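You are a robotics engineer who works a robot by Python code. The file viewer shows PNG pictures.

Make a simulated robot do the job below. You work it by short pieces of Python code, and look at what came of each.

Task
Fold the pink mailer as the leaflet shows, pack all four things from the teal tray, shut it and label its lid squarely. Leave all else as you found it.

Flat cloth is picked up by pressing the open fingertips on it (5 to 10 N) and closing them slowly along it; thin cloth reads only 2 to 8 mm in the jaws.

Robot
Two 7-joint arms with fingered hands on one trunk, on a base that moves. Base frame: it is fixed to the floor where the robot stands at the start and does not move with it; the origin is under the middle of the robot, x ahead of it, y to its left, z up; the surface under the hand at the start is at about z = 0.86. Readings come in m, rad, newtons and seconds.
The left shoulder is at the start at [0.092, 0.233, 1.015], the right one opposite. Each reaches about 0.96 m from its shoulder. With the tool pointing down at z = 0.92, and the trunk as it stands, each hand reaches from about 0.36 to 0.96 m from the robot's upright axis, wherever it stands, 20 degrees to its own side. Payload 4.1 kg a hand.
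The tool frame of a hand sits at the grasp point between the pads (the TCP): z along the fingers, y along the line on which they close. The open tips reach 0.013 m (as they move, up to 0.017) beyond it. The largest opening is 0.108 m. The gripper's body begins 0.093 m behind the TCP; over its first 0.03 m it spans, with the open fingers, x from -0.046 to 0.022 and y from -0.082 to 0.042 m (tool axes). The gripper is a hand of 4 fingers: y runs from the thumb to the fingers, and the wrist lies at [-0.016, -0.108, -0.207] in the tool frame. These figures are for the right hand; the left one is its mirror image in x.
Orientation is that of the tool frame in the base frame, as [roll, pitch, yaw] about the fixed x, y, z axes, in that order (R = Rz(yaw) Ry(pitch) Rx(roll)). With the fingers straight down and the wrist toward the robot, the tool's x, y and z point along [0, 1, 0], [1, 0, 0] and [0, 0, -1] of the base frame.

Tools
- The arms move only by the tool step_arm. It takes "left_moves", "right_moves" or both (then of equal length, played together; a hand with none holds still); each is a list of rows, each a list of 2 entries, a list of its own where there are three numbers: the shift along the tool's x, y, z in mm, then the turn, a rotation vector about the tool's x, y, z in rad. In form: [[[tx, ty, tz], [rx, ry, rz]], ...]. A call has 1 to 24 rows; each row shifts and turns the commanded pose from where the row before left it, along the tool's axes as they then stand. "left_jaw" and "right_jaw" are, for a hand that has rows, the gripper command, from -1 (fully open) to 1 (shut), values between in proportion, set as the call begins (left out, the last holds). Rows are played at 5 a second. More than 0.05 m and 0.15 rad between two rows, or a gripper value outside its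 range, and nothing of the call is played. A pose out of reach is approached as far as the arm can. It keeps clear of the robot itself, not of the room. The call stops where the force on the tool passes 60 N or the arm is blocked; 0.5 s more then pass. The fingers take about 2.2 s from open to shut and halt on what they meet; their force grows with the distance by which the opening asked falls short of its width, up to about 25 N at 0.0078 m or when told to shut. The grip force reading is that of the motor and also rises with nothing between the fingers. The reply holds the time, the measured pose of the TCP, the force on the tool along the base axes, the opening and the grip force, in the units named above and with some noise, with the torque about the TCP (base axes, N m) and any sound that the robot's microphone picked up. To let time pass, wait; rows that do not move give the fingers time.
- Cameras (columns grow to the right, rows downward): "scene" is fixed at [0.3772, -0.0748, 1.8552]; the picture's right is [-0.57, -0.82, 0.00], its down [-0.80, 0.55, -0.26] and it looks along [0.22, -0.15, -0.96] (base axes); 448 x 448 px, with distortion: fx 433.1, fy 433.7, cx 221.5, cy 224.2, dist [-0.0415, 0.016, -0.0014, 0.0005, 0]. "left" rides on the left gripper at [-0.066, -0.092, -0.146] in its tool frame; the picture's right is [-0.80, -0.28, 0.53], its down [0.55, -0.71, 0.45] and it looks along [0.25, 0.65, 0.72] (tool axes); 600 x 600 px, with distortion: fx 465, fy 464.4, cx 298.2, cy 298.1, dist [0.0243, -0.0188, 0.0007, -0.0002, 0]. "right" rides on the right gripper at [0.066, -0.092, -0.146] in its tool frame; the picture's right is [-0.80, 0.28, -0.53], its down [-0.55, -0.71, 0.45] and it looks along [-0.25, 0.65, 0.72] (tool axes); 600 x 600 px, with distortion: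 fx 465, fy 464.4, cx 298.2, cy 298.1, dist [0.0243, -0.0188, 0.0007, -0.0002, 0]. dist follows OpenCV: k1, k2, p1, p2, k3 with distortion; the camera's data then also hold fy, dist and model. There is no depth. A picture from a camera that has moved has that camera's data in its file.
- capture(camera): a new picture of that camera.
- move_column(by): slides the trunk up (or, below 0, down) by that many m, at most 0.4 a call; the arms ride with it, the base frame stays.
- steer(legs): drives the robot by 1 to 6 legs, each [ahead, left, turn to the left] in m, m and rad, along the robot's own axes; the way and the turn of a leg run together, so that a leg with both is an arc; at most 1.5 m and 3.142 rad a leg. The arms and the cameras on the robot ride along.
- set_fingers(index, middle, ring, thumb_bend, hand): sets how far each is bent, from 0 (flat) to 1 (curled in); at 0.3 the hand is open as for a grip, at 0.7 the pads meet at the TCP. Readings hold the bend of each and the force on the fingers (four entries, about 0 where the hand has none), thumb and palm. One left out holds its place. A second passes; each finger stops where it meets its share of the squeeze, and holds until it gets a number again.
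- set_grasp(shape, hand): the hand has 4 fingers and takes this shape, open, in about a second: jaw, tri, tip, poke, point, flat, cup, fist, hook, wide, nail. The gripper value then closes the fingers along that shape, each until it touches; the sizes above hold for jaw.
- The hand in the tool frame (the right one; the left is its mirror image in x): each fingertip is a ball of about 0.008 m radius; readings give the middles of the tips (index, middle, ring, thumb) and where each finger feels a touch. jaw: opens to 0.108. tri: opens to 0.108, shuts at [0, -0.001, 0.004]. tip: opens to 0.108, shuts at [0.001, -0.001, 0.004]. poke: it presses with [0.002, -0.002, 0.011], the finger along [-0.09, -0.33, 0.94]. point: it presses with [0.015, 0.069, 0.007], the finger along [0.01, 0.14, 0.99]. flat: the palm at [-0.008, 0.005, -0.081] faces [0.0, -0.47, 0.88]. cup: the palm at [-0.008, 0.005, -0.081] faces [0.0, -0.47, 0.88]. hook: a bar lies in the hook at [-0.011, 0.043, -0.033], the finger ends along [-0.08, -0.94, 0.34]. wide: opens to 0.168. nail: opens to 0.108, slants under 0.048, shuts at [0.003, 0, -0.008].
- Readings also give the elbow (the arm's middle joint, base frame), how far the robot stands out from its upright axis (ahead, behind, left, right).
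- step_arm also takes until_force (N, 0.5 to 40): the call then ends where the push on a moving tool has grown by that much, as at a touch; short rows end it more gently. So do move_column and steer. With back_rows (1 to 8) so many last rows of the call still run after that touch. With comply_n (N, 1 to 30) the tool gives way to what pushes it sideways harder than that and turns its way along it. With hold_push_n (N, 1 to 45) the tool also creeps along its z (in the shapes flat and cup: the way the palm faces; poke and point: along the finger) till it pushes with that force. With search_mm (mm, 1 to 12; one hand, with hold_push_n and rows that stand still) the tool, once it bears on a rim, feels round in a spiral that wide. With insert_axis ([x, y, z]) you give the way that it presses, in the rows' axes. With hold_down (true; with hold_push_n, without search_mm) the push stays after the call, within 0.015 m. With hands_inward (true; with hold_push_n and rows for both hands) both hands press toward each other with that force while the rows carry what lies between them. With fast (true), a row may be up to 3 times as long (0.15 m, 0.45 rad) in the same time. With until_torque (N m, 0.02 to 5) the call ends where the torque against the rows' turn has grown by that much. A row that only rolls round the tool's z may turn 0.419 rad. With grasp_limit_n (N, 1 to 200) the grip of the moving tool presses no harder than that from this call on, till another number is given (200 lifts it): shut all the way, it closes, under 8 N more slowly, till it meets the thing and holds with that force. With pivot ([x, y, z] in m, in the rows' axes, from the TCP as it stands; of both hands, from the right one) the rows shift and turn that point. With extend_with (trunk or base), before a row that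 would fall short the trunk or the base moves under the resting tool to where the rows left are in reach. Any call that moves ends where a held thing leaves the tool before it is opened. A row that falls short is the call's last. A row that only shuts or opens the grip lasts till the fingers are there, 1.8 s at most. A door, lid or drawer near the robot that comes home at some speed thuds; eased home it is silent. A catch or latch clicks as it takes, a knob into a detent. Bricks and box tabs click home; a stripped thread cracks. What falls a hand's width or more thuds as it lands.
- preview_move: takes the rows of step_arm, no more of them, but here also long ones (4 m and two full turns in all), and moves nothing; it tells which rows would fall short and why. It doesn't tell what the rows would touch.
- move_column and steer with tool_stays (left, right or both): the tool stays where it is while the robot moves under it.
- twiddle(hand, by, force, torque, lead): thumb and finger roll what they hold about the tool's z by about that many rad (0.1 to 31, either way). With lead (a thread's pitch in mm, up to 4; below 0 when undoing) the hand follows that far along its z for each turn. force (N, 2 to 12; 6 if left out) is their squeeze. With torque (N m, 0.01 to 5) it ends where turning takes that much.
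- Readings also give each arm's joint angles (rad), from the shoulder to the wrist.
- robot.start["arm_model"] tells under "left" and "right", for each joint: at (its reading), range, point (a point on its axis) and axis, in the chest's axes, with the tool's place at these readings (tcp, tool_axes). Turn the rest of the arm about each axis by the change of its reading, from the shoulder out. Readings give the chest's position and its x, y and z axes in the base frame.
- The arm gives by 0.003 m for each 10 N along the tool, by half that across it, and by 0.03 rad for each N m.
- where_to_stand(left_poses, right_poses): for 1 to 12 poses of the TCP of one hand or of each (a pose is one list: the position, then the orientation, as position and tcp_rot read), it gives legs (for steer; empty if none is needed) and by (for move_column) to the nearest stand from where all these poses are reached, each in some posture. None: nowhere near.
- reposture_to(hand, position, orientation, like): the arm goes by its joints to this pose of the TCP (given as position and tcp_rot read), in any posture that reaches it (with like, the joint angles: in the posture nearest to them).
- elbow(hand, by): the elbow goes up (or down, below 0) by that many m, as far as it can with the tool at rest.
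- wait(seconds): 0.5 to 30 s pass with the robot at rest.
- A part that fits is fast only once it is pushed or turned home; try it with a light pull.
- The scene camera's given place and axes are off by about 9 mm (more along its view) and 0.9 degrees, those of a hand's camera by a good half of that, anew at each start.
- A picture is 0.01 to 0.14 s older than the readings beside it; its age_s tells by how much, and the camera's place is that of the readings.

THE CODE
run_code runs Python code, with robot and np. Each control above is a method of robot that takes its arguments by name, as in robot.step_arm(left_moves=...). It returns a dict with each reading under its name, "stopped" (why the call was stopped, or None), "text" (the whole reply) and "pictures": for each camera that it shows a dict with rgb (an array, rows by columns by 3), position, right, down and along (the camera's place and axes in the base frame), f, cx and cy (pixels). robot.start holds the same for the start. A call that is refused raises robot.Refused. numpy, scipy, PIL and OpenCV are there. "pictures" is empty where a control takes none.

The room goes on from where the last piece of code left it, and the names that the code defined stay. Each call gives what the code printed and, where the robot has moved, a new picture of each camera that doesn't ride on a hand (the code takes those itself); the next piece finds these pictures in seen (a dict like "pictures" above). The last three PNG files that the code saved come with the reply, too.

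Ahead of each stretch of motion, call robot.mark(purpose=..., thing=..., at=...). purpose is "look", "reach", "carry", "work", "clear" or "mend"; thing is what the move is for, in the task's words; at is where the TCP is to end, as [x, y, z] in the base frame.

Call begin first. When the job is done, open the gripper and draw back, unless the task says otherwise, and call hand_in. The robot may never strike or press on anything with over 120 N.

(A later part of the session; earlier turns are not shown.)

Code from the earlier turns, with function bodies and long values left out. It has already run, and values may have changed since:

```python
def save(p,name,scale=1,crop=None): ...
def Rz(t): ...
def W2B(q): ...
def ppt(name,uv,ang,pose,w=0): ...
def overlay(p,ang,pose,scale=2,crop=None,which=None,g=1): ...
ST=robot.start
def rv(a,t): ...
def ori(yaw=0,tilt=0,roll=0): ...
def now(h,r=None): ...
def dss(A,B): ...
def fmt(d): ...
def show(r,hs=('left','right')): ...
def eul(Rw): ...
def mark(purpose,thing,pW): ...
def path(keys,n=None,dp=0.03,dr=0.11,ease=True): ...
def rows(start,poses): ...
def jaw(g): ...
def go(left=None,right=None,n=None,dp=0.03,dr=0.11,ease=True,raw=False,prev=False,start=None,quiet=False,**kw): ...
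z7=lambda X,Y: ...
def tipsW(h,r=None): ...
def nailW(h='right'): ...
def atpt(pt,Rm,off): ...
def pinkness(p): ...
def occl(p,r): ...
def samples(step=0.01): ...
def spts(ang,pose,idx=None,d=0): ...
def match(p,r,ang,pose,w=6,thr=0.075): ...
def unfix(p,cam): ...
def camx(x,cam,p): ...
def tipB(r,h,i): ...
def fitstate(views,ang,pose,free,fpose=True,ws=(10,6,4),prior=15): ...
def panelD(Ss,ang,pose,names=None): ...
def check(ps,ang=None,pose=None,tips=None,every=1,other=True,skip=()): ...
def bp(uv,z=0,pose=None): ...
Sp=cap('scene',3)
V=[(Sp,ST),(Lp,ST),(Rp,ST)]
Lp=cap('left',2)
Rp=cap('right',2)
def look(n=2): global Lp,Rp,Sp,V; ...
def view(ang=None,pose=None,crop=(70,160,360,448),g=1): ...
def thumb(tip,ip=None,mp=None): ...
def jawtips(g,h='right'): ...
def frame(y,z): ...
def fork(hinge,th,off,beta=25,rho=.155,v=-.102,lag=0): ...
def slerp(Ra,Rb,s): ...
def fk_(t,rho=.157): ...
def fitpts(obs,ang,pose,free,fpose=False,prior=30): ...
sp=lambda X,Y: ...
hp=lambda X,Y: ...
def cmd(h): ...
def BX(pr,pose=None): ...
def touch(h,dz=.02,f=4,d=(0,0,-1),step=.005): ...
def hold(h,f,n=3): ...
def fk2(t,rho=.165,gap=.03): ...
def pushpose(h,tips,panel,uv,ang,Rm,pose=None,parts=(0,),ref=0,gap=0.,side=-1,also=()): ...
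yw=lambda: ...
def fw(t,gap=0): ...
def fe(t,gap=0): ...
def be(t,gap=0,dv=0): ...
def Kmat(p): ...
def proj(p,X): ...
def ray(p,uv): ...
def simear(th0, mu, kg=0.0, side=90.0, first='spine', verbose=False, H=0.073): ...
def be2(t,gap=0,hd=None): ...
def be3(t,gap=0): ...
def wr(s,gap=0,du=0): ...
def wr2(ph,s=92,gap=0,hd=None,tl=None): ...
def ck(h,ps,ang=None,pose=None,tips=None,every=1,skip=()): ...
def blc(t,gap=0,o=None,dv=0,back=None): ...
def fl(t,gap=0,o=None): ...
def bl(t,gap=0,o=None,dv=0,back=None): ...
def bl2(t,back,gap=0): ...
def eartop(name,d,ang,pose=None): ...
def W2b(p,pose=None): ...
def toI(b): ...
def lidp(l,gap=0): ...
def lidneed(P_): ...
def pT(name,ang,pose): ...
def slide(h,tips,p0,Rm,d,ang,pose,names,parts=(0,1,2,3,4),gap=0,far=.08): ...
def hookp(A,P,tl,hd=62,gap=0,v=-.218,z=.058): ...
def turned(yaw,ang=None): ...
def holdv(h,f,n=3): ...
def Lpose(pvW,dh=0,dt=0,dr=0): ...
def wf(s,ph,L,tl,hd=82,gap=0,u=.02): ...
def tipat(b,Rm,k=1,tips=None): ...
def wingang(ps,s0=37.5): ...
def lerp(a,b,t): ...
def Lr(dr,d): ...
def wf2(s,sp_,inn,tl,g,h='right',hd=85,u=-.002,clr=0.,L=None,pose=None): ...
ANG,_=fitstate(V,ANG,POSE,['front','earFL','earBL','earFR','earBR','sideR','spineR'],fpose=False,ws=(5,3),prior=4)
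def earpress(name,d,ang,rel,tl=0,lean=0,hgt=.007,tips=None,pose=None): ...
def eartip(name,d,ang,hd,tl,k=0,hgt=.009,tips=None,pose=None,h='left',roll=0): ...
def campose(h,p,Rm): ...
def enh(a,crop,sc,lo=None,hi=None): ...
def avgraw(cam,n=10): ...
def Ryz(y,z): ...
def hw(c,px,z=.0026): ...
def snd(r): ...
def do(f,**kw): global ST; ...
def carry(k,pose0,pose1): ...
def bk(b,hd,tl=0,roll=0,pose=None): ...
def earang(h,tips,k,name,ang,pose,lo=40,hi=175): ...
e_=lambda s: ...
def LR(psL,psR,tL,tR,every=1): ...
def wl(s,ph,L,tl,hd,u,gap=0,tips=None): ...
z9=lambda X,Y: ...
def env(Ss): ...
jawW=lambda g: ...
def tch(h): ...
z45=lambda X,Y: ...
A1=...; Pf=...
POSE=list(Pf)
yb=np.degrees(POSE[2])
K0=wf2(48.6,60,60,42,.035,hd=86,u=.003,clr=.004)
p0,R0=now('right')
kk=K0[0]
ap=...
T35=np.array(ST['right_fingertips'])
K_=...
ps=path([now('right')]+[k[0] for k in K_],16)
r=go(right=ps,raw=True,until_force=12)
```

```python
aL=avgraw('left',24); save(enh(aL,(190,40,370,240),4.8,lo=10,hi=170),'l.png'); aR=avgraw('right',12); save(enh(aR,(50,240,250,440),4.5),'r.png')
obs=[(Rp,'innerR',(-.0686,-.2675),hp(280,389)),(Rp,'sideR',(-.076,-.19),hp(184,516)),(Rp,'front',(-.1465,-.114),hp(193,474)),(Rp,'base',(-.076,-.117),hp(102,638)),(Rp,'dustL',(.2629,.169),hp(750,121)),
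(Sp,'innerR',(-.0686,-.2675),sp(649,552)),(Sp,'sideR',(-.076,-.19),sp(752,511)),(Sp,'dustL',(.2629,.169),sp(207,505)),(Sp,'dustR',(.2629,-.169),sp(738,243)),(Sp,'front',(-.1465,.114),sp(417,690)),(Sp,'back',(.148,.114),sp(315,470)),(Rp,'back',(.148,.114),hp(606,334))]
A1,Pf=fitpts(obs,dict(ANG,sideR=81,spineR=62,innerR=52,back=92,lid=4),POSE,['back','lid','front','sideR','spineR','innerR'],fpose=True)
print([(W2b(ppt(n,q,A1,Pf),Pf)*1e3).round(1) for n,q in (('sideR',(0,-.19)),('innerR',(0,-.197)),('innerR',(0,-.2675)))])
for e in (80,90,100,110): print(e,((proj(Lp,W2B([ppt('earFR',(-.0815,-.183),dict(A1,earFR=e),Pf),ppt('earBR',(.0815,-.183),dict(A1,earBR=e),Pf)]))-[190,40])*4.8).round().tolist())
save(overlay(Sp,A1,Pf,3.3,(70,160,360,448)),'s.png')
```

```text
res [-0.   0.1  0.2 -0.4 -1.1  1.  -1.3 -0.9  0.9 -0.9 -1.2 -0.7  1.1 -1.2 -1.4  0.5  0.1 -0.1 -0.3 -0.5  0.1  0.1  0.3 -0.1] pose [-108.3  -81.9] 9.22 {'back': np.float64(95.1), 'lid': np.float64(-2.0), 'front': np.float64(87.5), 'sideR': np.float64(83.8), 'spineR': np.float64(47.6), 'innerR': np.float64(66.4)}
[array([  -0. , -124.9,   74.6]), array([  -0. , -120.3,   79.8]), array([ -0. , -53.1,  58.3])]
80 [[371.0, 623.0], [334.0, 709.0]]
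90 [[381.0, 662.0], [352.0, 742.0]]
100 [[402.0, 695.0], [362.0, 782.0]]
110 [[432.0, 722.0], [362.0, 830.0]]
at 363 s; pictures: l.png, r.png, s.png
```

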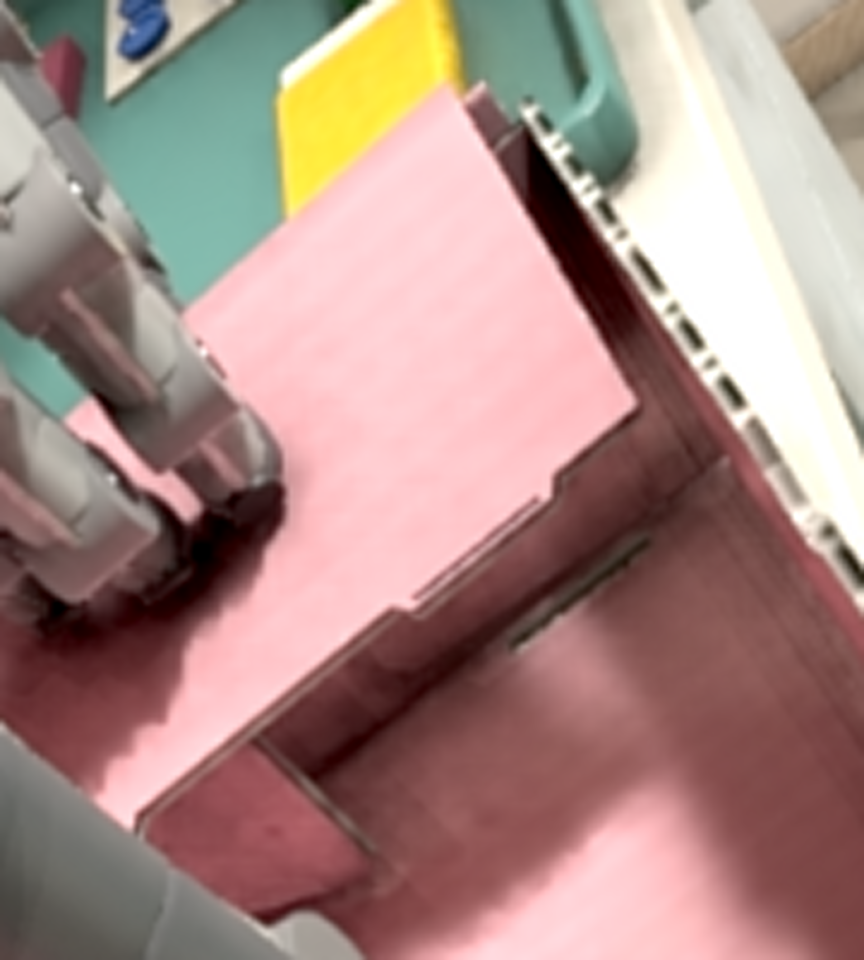

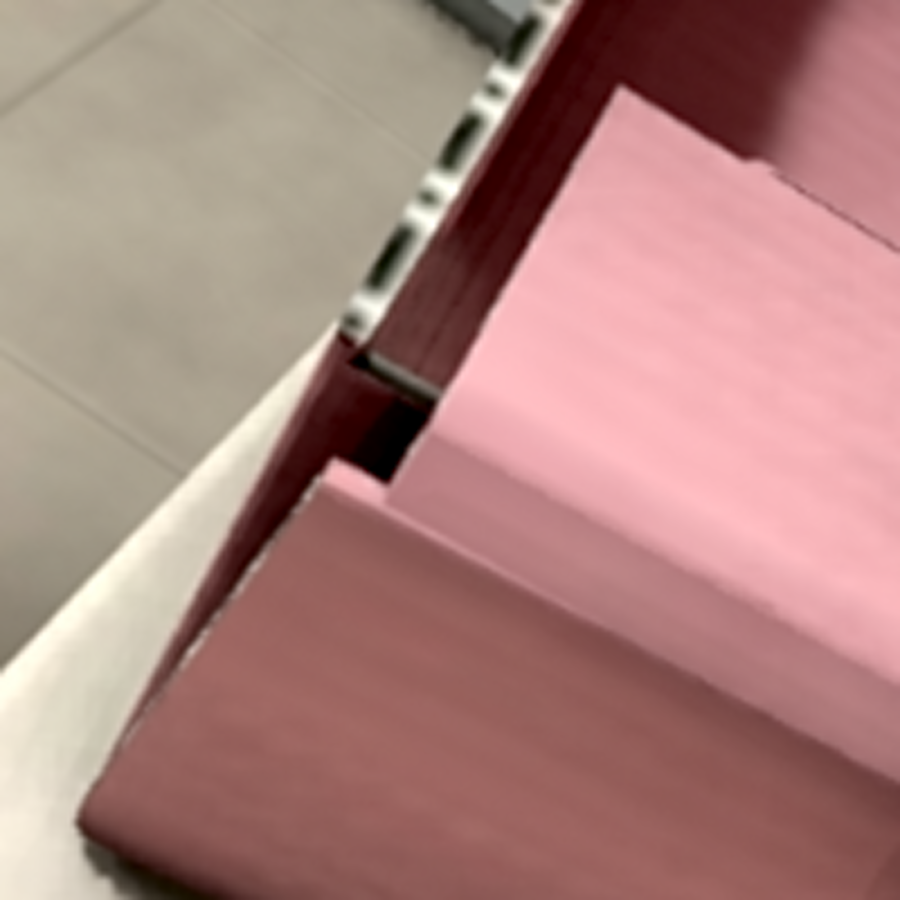

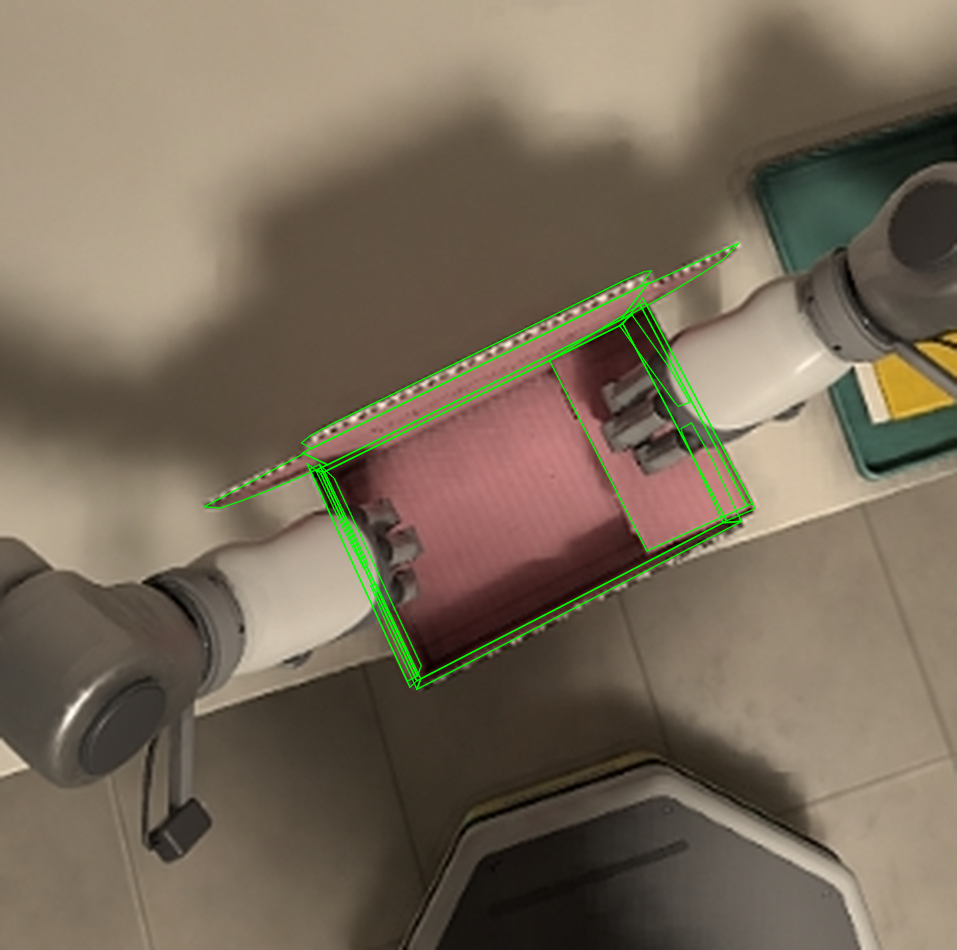

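```python
POSE=[-.1090,-.0817,np.radians(9.24)]; yb=9.24
c0=cmd('right'); th=c0[0]+c0[1]@T35[3]; print(W2b(th)*1e3); Rb=Rz(POSE[2])
k1=atpt(th+Rb@[0,-.004,.001],ori(yb+87,22,0),T35[3]); k2=atpt(th+Rb@[0,-.009,-.001],ori(yb+87,34,0),T35[3])
print([(W2b(k[0]+k[1]@T35[1])*1e3).round() for k in (c0,k1,k2)])
ps=path([c0,k1,k2],5)
mark('mend','pink mailer (let the back right ear spring out)',k2[0])
r=go(right=ps,raw=True,start={'right':c0}); show(r,('left',)); print(tch('right'),(np.array([W2b(t) for t in tipsW('right')])*1e3).round(1))
look(2); view(dict(ANG,sideR=78,spineR=52,innerR=60),g=.8); aL=avgraw('left',12); save(enh(aL,(190,40,370,240),4.8,lo=10,hi=170),'l.png')
```

```text
[  -7.9177 -129.081    65.803 ]
[array([  2., -81.,  76.]), array([  2., -87.,  85.]), array([  2., -97.,  93.])]
t 364.0 stopped: stopped in row 4 (right hand): the held thing left the tool; the commanded pose is now the measured one
right W [ -99.2 -191.8   81.7] y [-0.108  0.914  0.391] z [-0.036  0.389 -0.92 ] F [-1.3 -1.   0.7] gap 0.0337 ff [0.1, 0.0, 0.1, 0.0, 0.8, 0.1] q [ 1.32  1.11 -1.95  1.67  0.03  0.71  0.96]
  > right joints allow a turn about the tool's z of: [3.316, -6.283]
  > stops so far: 1, the hardest at 65 N
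  > stopped in row 4 (right hand): the held thing left the tool; the commanded pose is now the measured one
t 364.0 stopped: stopped in row 4 (right hand): the held thing left the tool; the commanded pose is now the measured one
left W [-137.1   43.9   86.4] y [ 0.167 -0.986  0.017] z [ 0.025 -0.013 -1.   ] F [-1.3  3.4 12.7] gap 0.0229 ff [0.5, 13.2, 0.1, 0.0, 0.0, 0.0] q [ 1.26  1.06 -1.55  1.84 -1.33  0.57  2.54]
  > right joints allow a turn about the tool's z of: [3.316, -6.283]
  > stops so far: 1, the hardest at 65 N
  > stopped in row 4 (right hand): the held thing left the tool; the commanded pose is now the measured one
[None, None, None, array([  -7., -127.,   69.])] [[ -15.4  -84.9   86.8]
 [   2.5  -86.3   88.3]
 [  20.2  -89.1   91.3]
 [  -7.7 -134.3   67.5]]
at 364 s; pictures: scene, r.png, s.png, l.png
```

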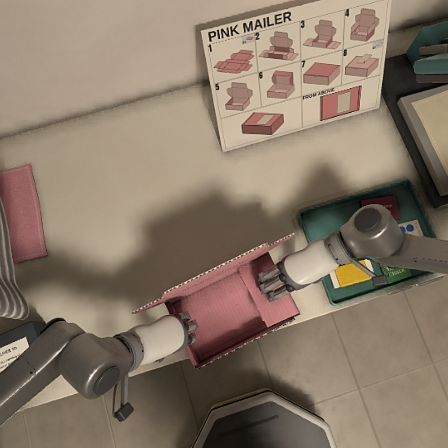

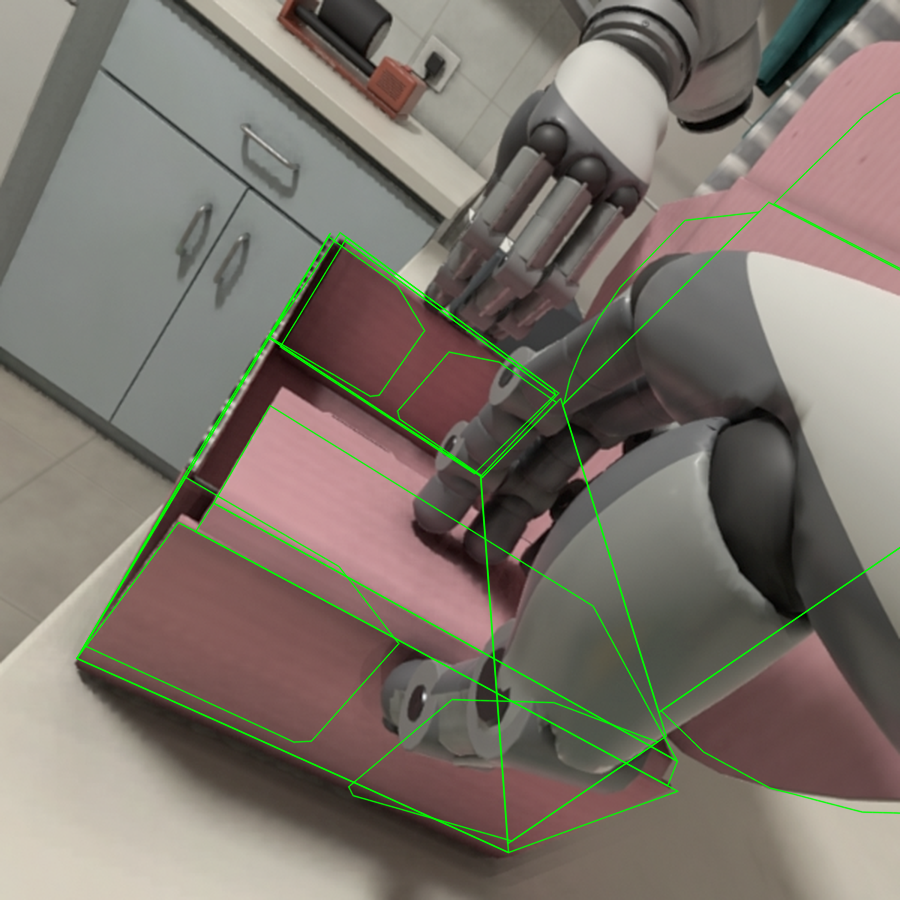

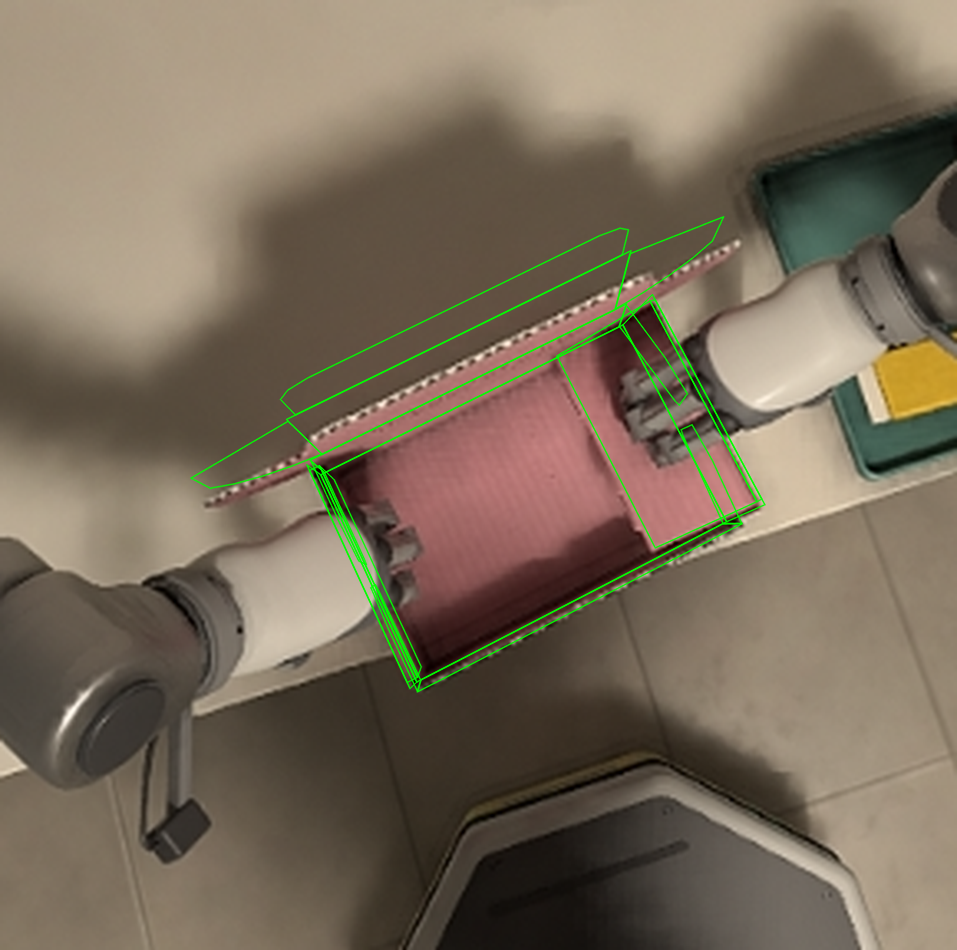

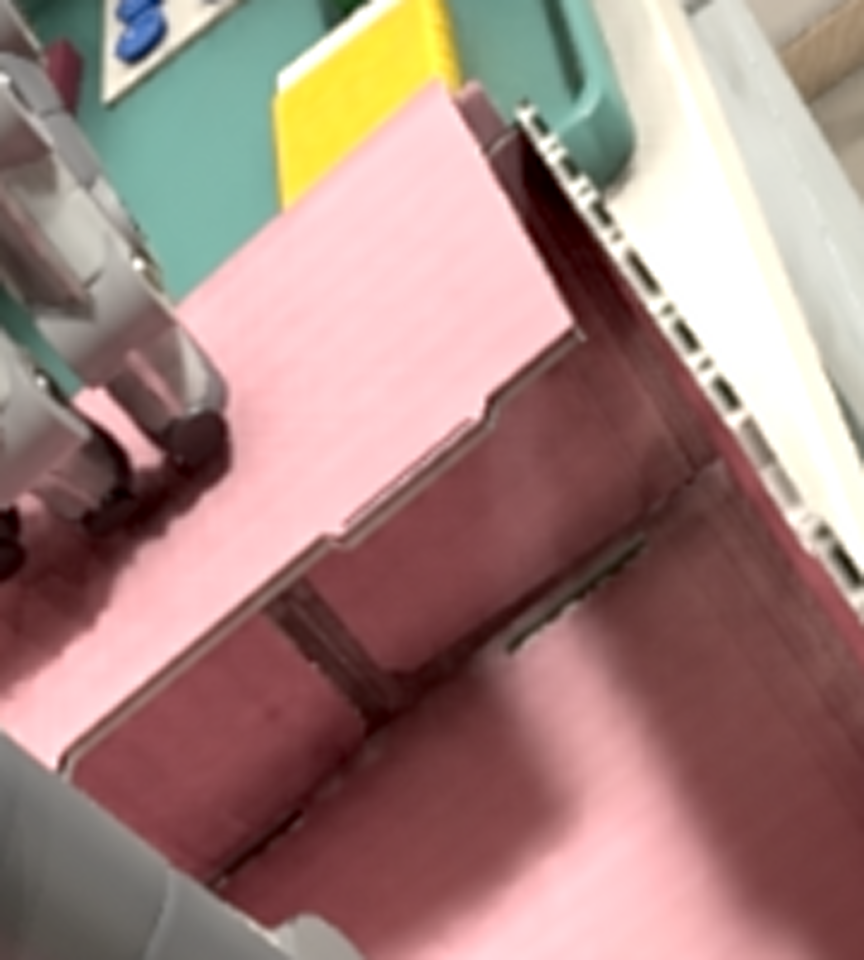

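```python
ANG.update(back=92,lid=1.5,front=87.5)
def kth(v,z,tl,hd=88): 
    Rm=ori(yb+hd,tl,0); p=atpt(bp((-.008,v),0),Rm,T35[3])[0]; p[2]=z; return (p,Rm)
ks=[kth(-.1255,.081,23),kth(-.1253,.074,18),kth(-.1253,.066,13),kth(-.1253,.057,7),kth(-.1253,.043,1,89)]
print([(W2b(k[0])*1e3).round(1) for k in ks])
mark('mend','pink mailer (fold the right wall in again)',ks[-1][0])
ps=path([now('right'),ks[0]],3,ease=False)+path(ks,11)
r=go(right=ps,raw=True,until_force=12); show(r,('left',)); print(tch('right'),(np.array([W2b(t) for t in tipsW('right')])*1e3).round(1))
look(2); view(dict(ANG,sideR=89,spineR=88,innerR=58,earFR=90,earBR=90),g=.8); aL=avgraw('left',12); save(enh(aL,(190,40,370,240),4.8,lo=10,hi=170),'l.png')
```

```text
[array([  -8.9, -102.7,   81. ]), array([  -8.9, -101.4,   74. ]), array([  -8.8, -100.5,   66. ]), array([ -8.8, -99.7,  57. ]), array([ -9.2, -99.1,  43. ])]
t 368.0 stopped: None
right W [-101.4 -184.3   44.4] y [-0.143  0.989  0.021] z [-0.003  0.02  -1.   ] F [0.5 1.6 0.8] gap 0.0354 ff [0.8, 0.6, 0.0, 0.0, 0.0, 0.0] q [ 1.58  0.95 -2.24  1.7  -0.17  0.48  1.24]
  > right joints allow a turn about the tool's z of: [2.967, -6.283]
  > stops so far: 1, the hardest at 65 N
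t 368.0 stopped: None
left W [-137.    43.6   86.6] y [ 0.169 -0.985  0.019] z [ 0.026 -0.014 -1.   ] F [-2.2  2.6 15.2] gap 0.0226 ff [0.4, 13.7, 0.0, 0.0, 0.0, 0.0] q [ 1.26  1.06 -1.55  1.84 -1.33  0.57  2.53]
  > right joints allow a turn about the tool's z of: [2.967, -6.283]
  > stops so far: 1, the hardest at 65 N
[array([-18., -82.,  36.]), array([  1., -83.,  36.]), None, None] [[ -17.1  -77.3   39.9]
 [   1.2  -77.4   40.7]
 [  18.7  -78.6   44.7]
 [  -7.2 -128.4   40.8]]
at 368 s; pictures: scene, r.png, s.png, l.png
```

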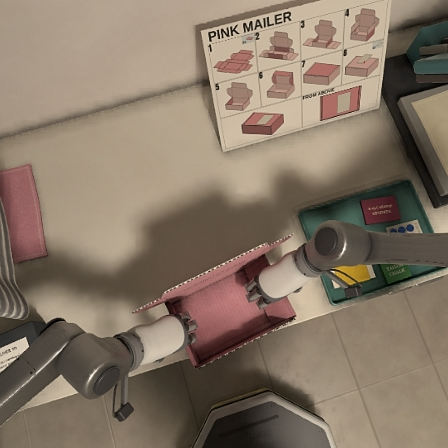

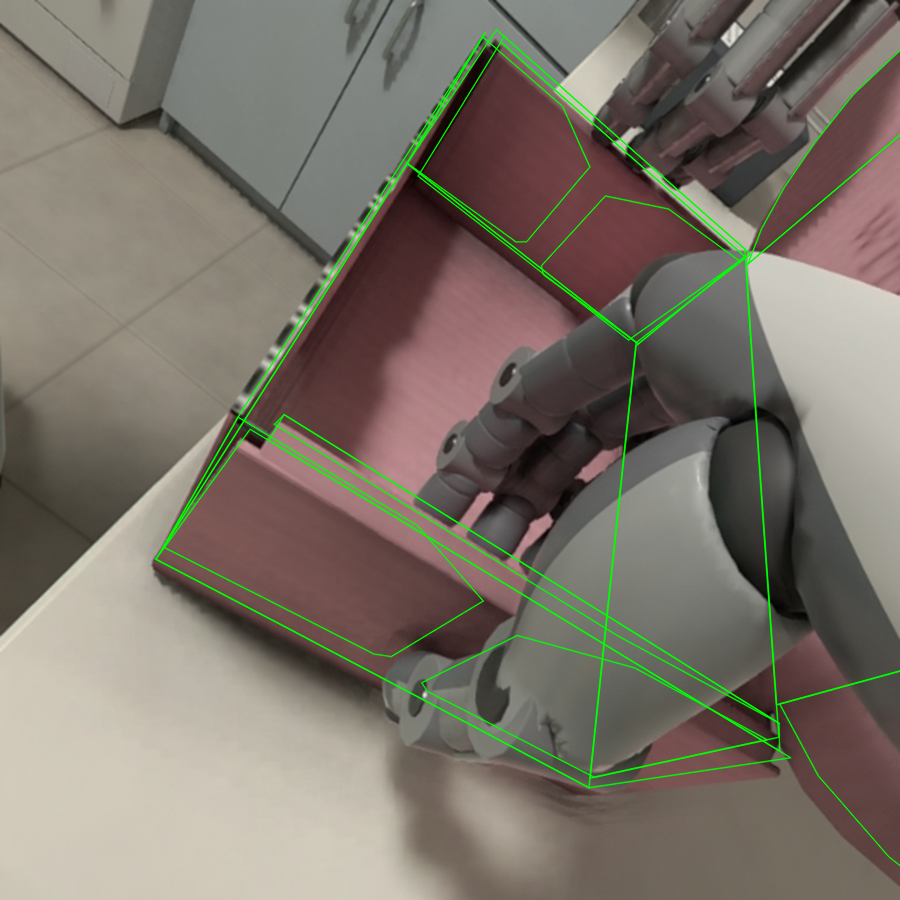

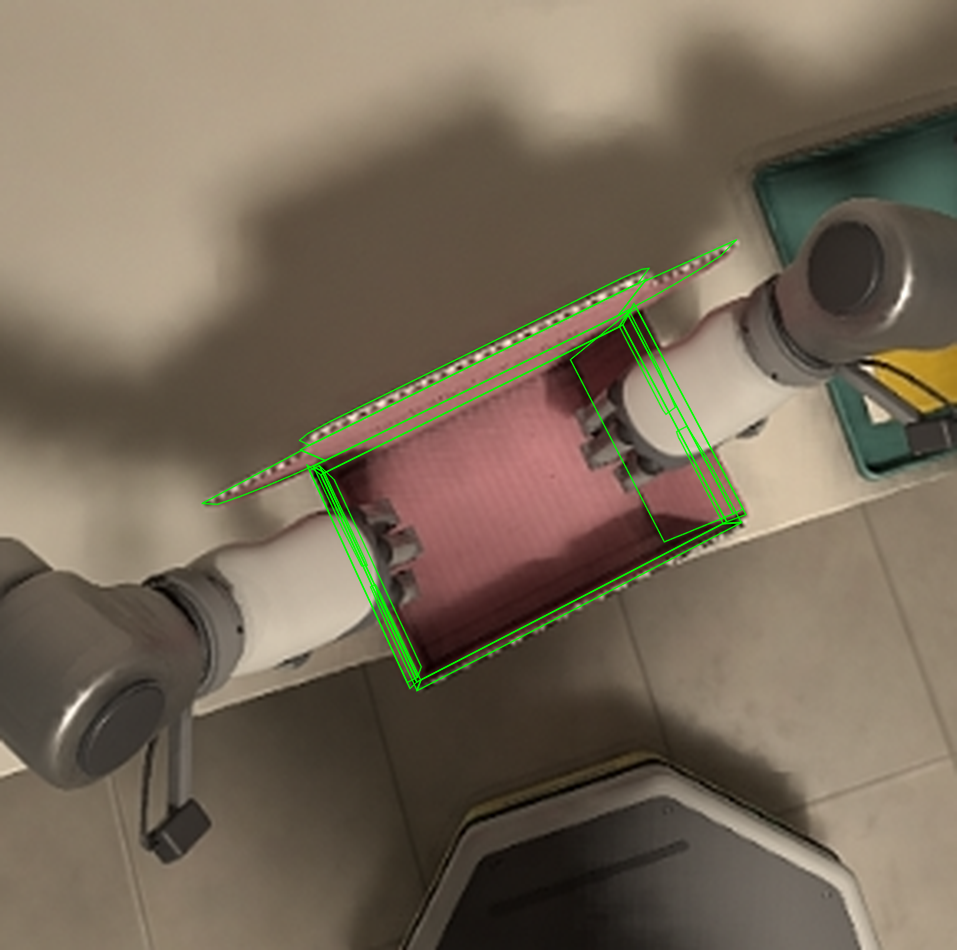

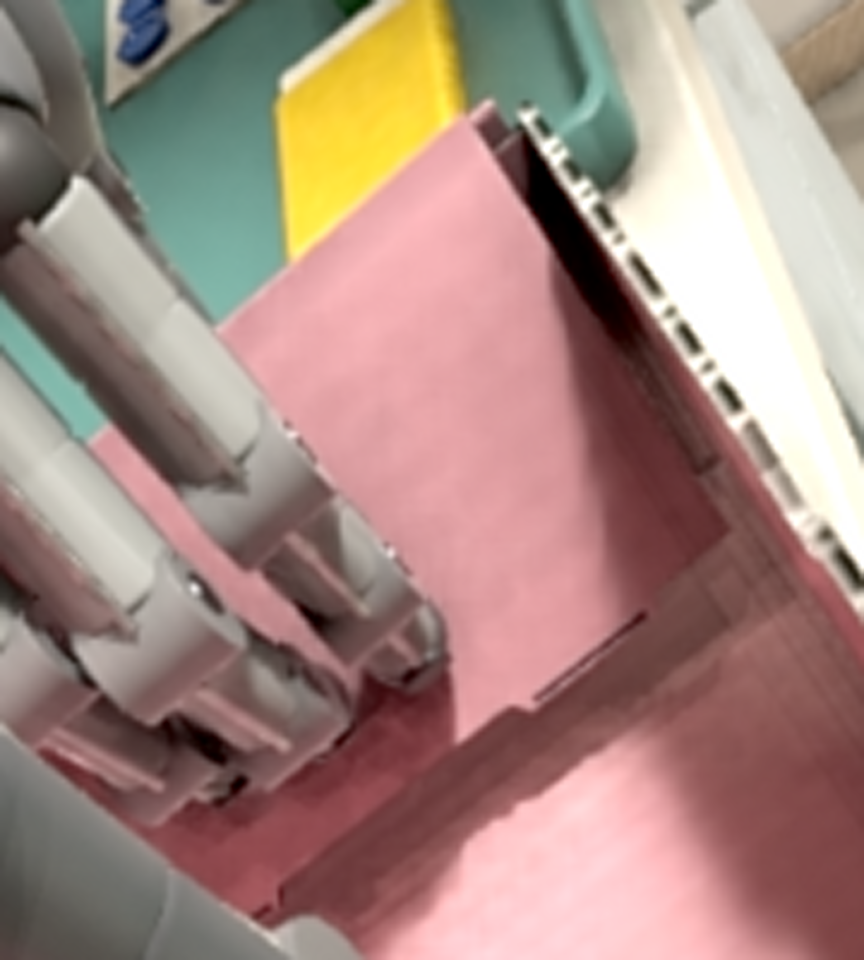

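```python
e0=bk((-.008,-.1118,.0315),89.5,0); e1=bk((-.008,-.1122,.0345),89.5,0)
ps=path([now('right'),e0],3,ease=False)+[e0,lerp(e0,e1,.5),e1,e1,e1]
mark('mend','pink mailer (press the right inner wall against the ears)',e1[0])
r=go(right=ps,raw=True,right_jaw=1,grasp_limit_n=200); show(r,('left',)); print(tch('right'),(np.array([W2b(t) for t in tipsW('right')])*1e3).round(1))
ANG.update(sideR=90,spineR=90,innerR=90,earFR=90,earBR=90)
look(2); view(g=.8); aL=avgraw('left',40); save(enh(aL,(275,135,345,195),14,lo=15,hi=140),'l.png')
```

```text
t 370.1 stopped: None
right W [ -99.6 -193.2   31.4] y [-0.152  0.988 -0.006] z [-0.004 -0.006 -1.   ] F [0.1 1.4 0. ] gap 0.0265 ff [0.0, 0.5, 0.8, 0.0, 0.5, 0.0] q [ 1.57  0.93 -2.26  1.67 -0.18  0.49  1.23]
  > right joints allow a turn about the tool's z of: [2.967, -6.283]
  > stops so far: 1, the hardest at 65 N
t 370.1 stopped: None
left W [-136.6   43.5   86.4] y [ 0.169 -0.985  0.02 ] z [ 0.028 -0.015 -0.999] F [ 0.   2.3 13.4] gap 0.0226 ff [0.3, 13.3, 0.1, 0.0, 0.0, 0.1] q [ 1.26  1.06 -1.55  1.84 -1.33  0.57  2.54]
  > right joints allow a turn about the tool's z of: [2.967, -6.283]
  > stops so far: 1, the hardest at 65 N
[None, array([  1., -92.,  26.]), array([ 19., -94.,  29.]), array([  -9., -116.,   28.])] [[ -17.9  -84.5   27. ]
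 [   0.3  -85.5   27.4]
 [  18.6  -88.4   31.4]
 [  -8.4 -124.6   28.6]]
at 370 s; pictures: scene, r.png, s.png, l.png
```

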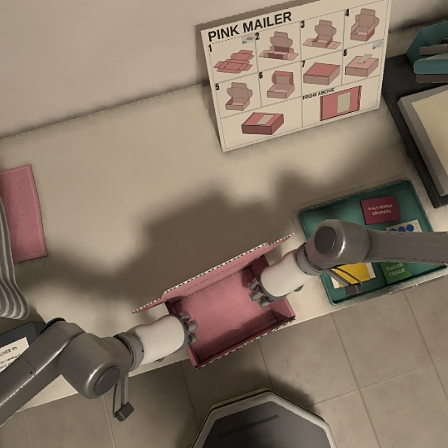

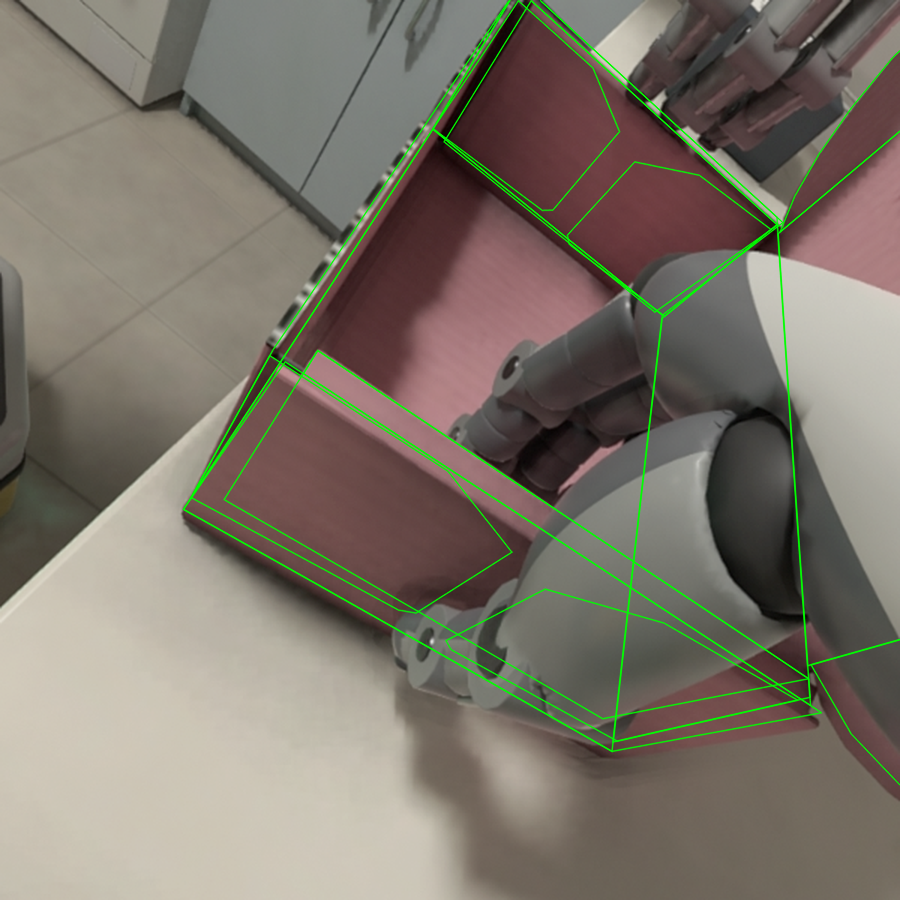

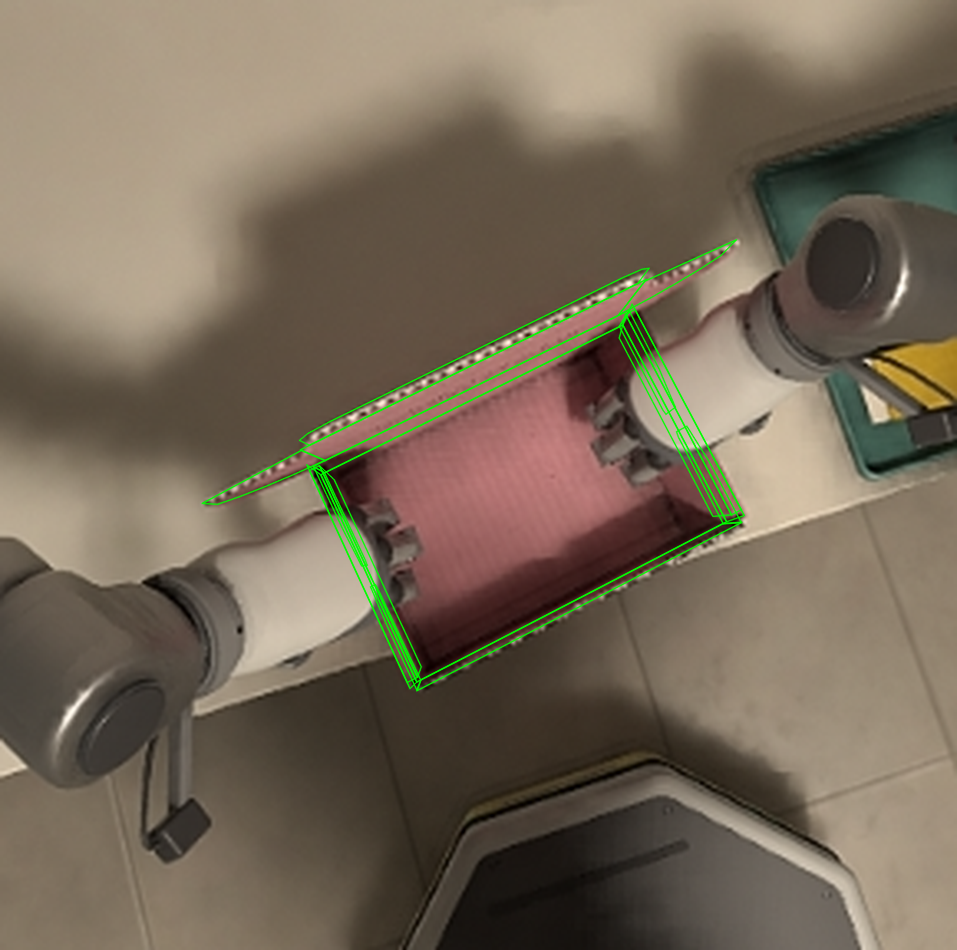

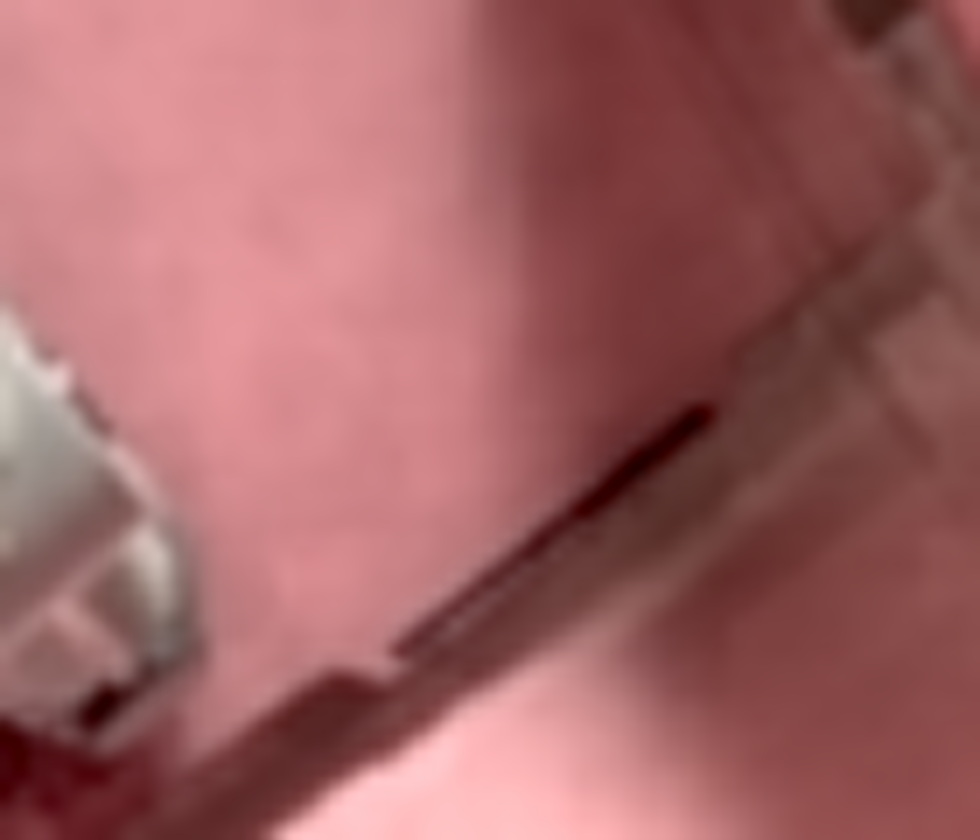

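```python
print(ST['right_grasp_force'],ST['right_bend'])
p0,R0=now('right'); ps=[(p0+[0,0,.0006*min(k+1,4)],R0) for k in range(5)]
r=go(right=ps,raw=True,right_jaw=1,grasp_limit_n=200); show(r,('left',)); print(r['right_grasp_force'],r['right_bend'],tch('right'),(np.array([W2b(t) for t in tipsW('right')])*1e3).round(1))
aL=avgraw('left',40); save(enh(aL,(275,135,345,195),14,lo=15,hi=140),'l.png')
```

```text
8.7 [0.56, 0.57, 0.58, 0.66]
t 371.6 stopped: None
right W [-100.2 -197.3   34.5] y [-0.151  0.989 -0.006] z [-0.004 -0.006 -1.   ] F [ 0.6 -6.1 -2.2] gap 0.0152 ff [7.6, 4.2, 1.5, 0.0, 19.4, 0.1] q [ 1.58  0.94 -2.26  1.68 -0.18  0.49  1.23]
  > right joints allow a turn about the tool's z of: [2.967, -6.283]
  > stops so far: 1, the hardest at 65 N
t 371.6 stopped: None
left W [-136.8   44.5   84.9] y [ 0.169 -0.985  0.016] z [ 0.025 -0.011 -1.   ] F [-1.3  4.7 13.1] gap 0.0226 ff [0.3, 13.3, 0.0, 0.0, 0.0, 0.0] q [ 1.26  1.06 -1.55  1.84 -1.33  0.57  2.53]
  > right joints allow a turn about the tool's z of: [2.967, -6.283]
  > stops so far: 1, the hardest at 65 N
25.5 [0.66, 0.65, 0.64, 0.73] [array([ -17., -104.,   32.]), array([   0., -104.,   31.]), array([  17., -105.,   35.]), array([ -11., -113.,   34.])] [[ -17.  -100.    31.6]
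 [   0.2  -99.7   31.7]
 [  18.   -98.5   35.9]
 [ -12.8 -120.1   33.3]]
at 372 s; pictures: scene, l.png
```

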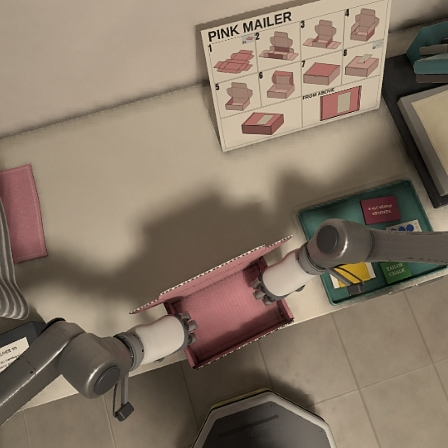

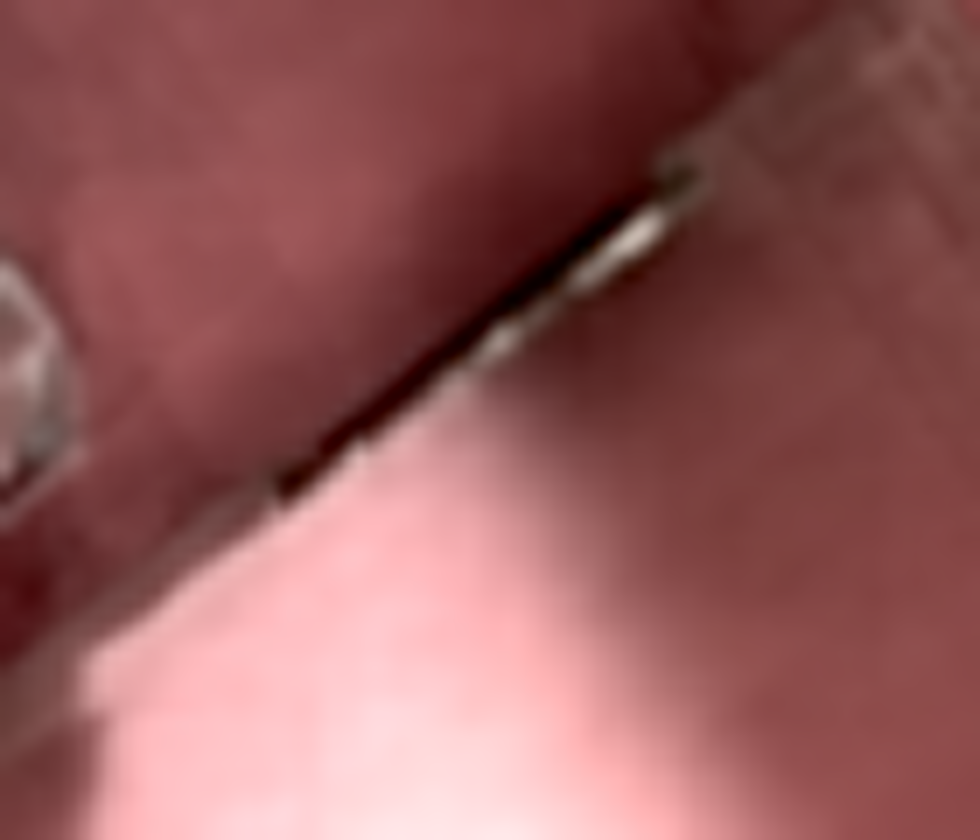

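```python
p0,R0=now('right'); Rb=Rz(POSE[2]); ax=Rb@[1,0,0]
ps=[(p0+Rb@[0,-.0022*min(1,k/2),-.0022*k],rv(ax,-np.radians(1.1*k))@R0) for k in range(1,9)]
print(W2b(ps[-1][0]+ps[-1][1]@[0,.01,0])*1e3,W2b(ps[-1][0]+ps[-1][1]@[0,-.01,0])*1e3)
mark('mend','pink mailer (press right tabs into slots)',p0+[0,0,-.004])
r=go(right=ps,raw=True,until_force=28); show(r,('left',)); print(r['right_grasp_force'],r['right_bend'],tch('right'),(np.array([W2b(t) for t in tipsW('right')])*1e3).round(1))
aL=avgraw('left',40); save(enh(aL,(275,135,345,195),14,lo=15,hi=140),'l.png')
```

```text
[  -9.7953 -107.8345   15.315 ] [  -9.9879 -127.5808   18.485 ]
t 373.9 stopped: stopped in row 8 (right hand): the force on the tool changed by as much as was asked; the commanded pose now lies on the row's line, as far along as the tool got
right W [ -98.9 -195.8   29. ] y [-0.15   0.979 -0.136] z [ 0.026 -0.134 -0.991] F [-0.8 -6.8  6.3] gap 0.0151 ff [8.7, 4.4, 1.4, 0.1, 21.1, 0.1] q [ 1.68  0.86 -2.37  1.69 -0.23  0.42  1.34]
  > right joints allow a turn about the tool's z of: [2.967, -6.283]
  > stops so far: 1, the hardest at 65 N
  > stopped in row 8 (right hand): the force on the tool changed by as much as was asked; the commanded pose now lies on the row's line, as far along as the tool got
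t 373.9 stopped: stopped in row 8 (right hand): the force on the tool changed by as much as was asked; the commanded pose now lies on the row's line, as far along as the tool got
left W [-136.8   45.4   87. ] y [ 0.171 -0.985  0.018] z [ 0.027 -0.013 -1.   ] F [-0.7  5.6 15.2] gap 0.0225 ff [0.0, 15.1, 0.0, 0.0, 0.0, 0.0] q [ 1.26  1.06 -1.55  1.84 -1.33  0.57  2.53]
  > right joints allow a turn about the tool's z of: [2.967, -6.283]
  > stops so far: 1, the hardest at 65 N
  > stopped in row 8 (right hand): the force on the tool changed by as much as was asked; the commanded pose now lies on the row's line, as far along as the tool got
25.4 [0.67, 0.66, 0.65, 0.72] [array([ -16., -104.,   24.]), array([   2., -104.,   24.]), array([  19., -106.,   28.]), array([ -10., -115.,   28.])] [[ -15.7  -99.8   25. ]
 [   1.4 -100.8   24.6]
 [  19.   -99.4   28.1]
 [ -10.4 -119.2   28.7]]
at 374 s; pictures: scene, l.png
```

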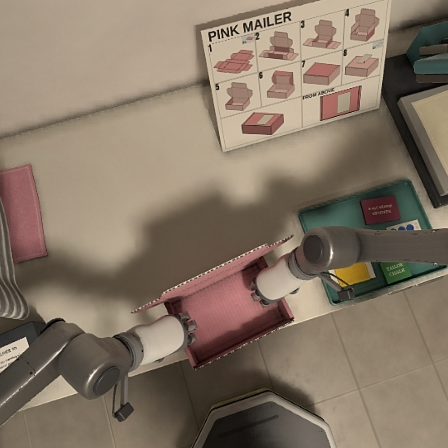

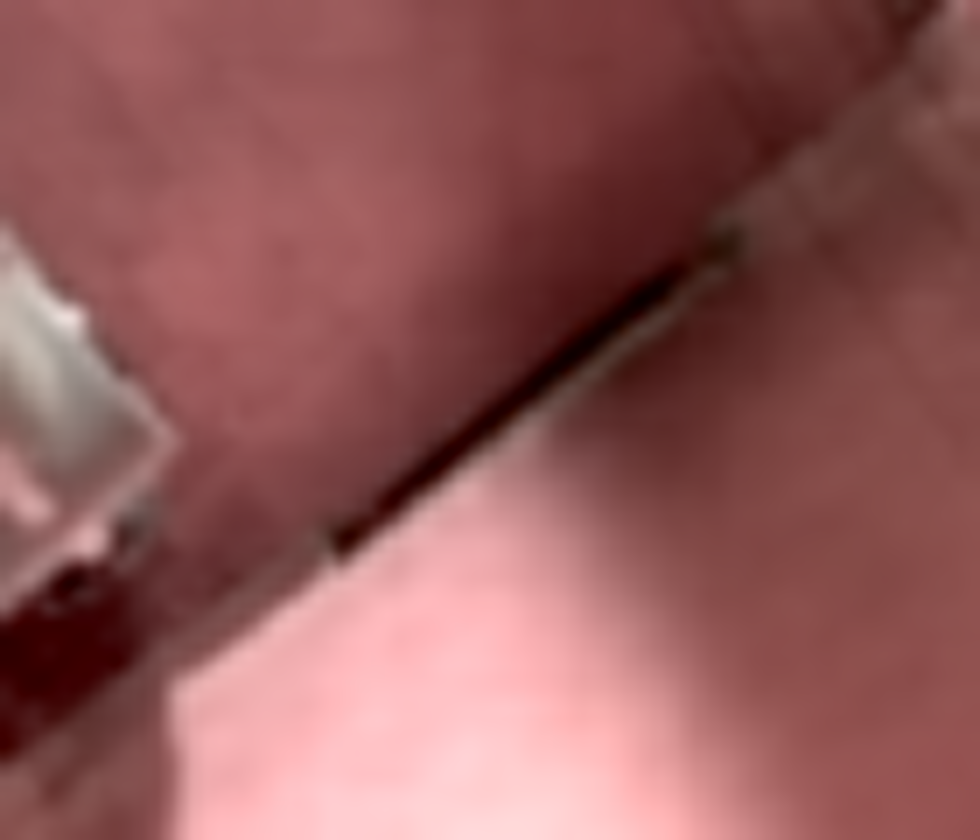

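```python
look(3); A1,Pf=fitstate(V,ANG,[POSE[0],POSE[1]+.003,POSE[2]],['back','lid','front'],ws=(5,3),prior=3); view(A1,Pf,g=.8)
print((np.array([W2b(t,Pf) for t in tipsW('right')])*1e3).round(1),(np.array([W2b(t,Pf) for t in tipsW('left')])*1e3).round(1))
```

```text
n [176, 132, 113] pose [-111.7  -80.6] 8.51 {'back': '92.6±0.6', 'lid': '-0.4±0.9', 'front': '89.6±0.2'}
[[ -12.  -101.5   25. ]
 [   5.1 -102.2   24.6]
 [  22.7 -100.7   28.1]
 [  -6.4 -120.8   28.7]] [[-14.6 109.7  83.2]
 [  4.2 110.2  84.1]
 [ 21.8 110.   88. ]
 [ -5.2 147.3  84.2]]
at 374 s; pictures: l.png, r.png, s.png
```

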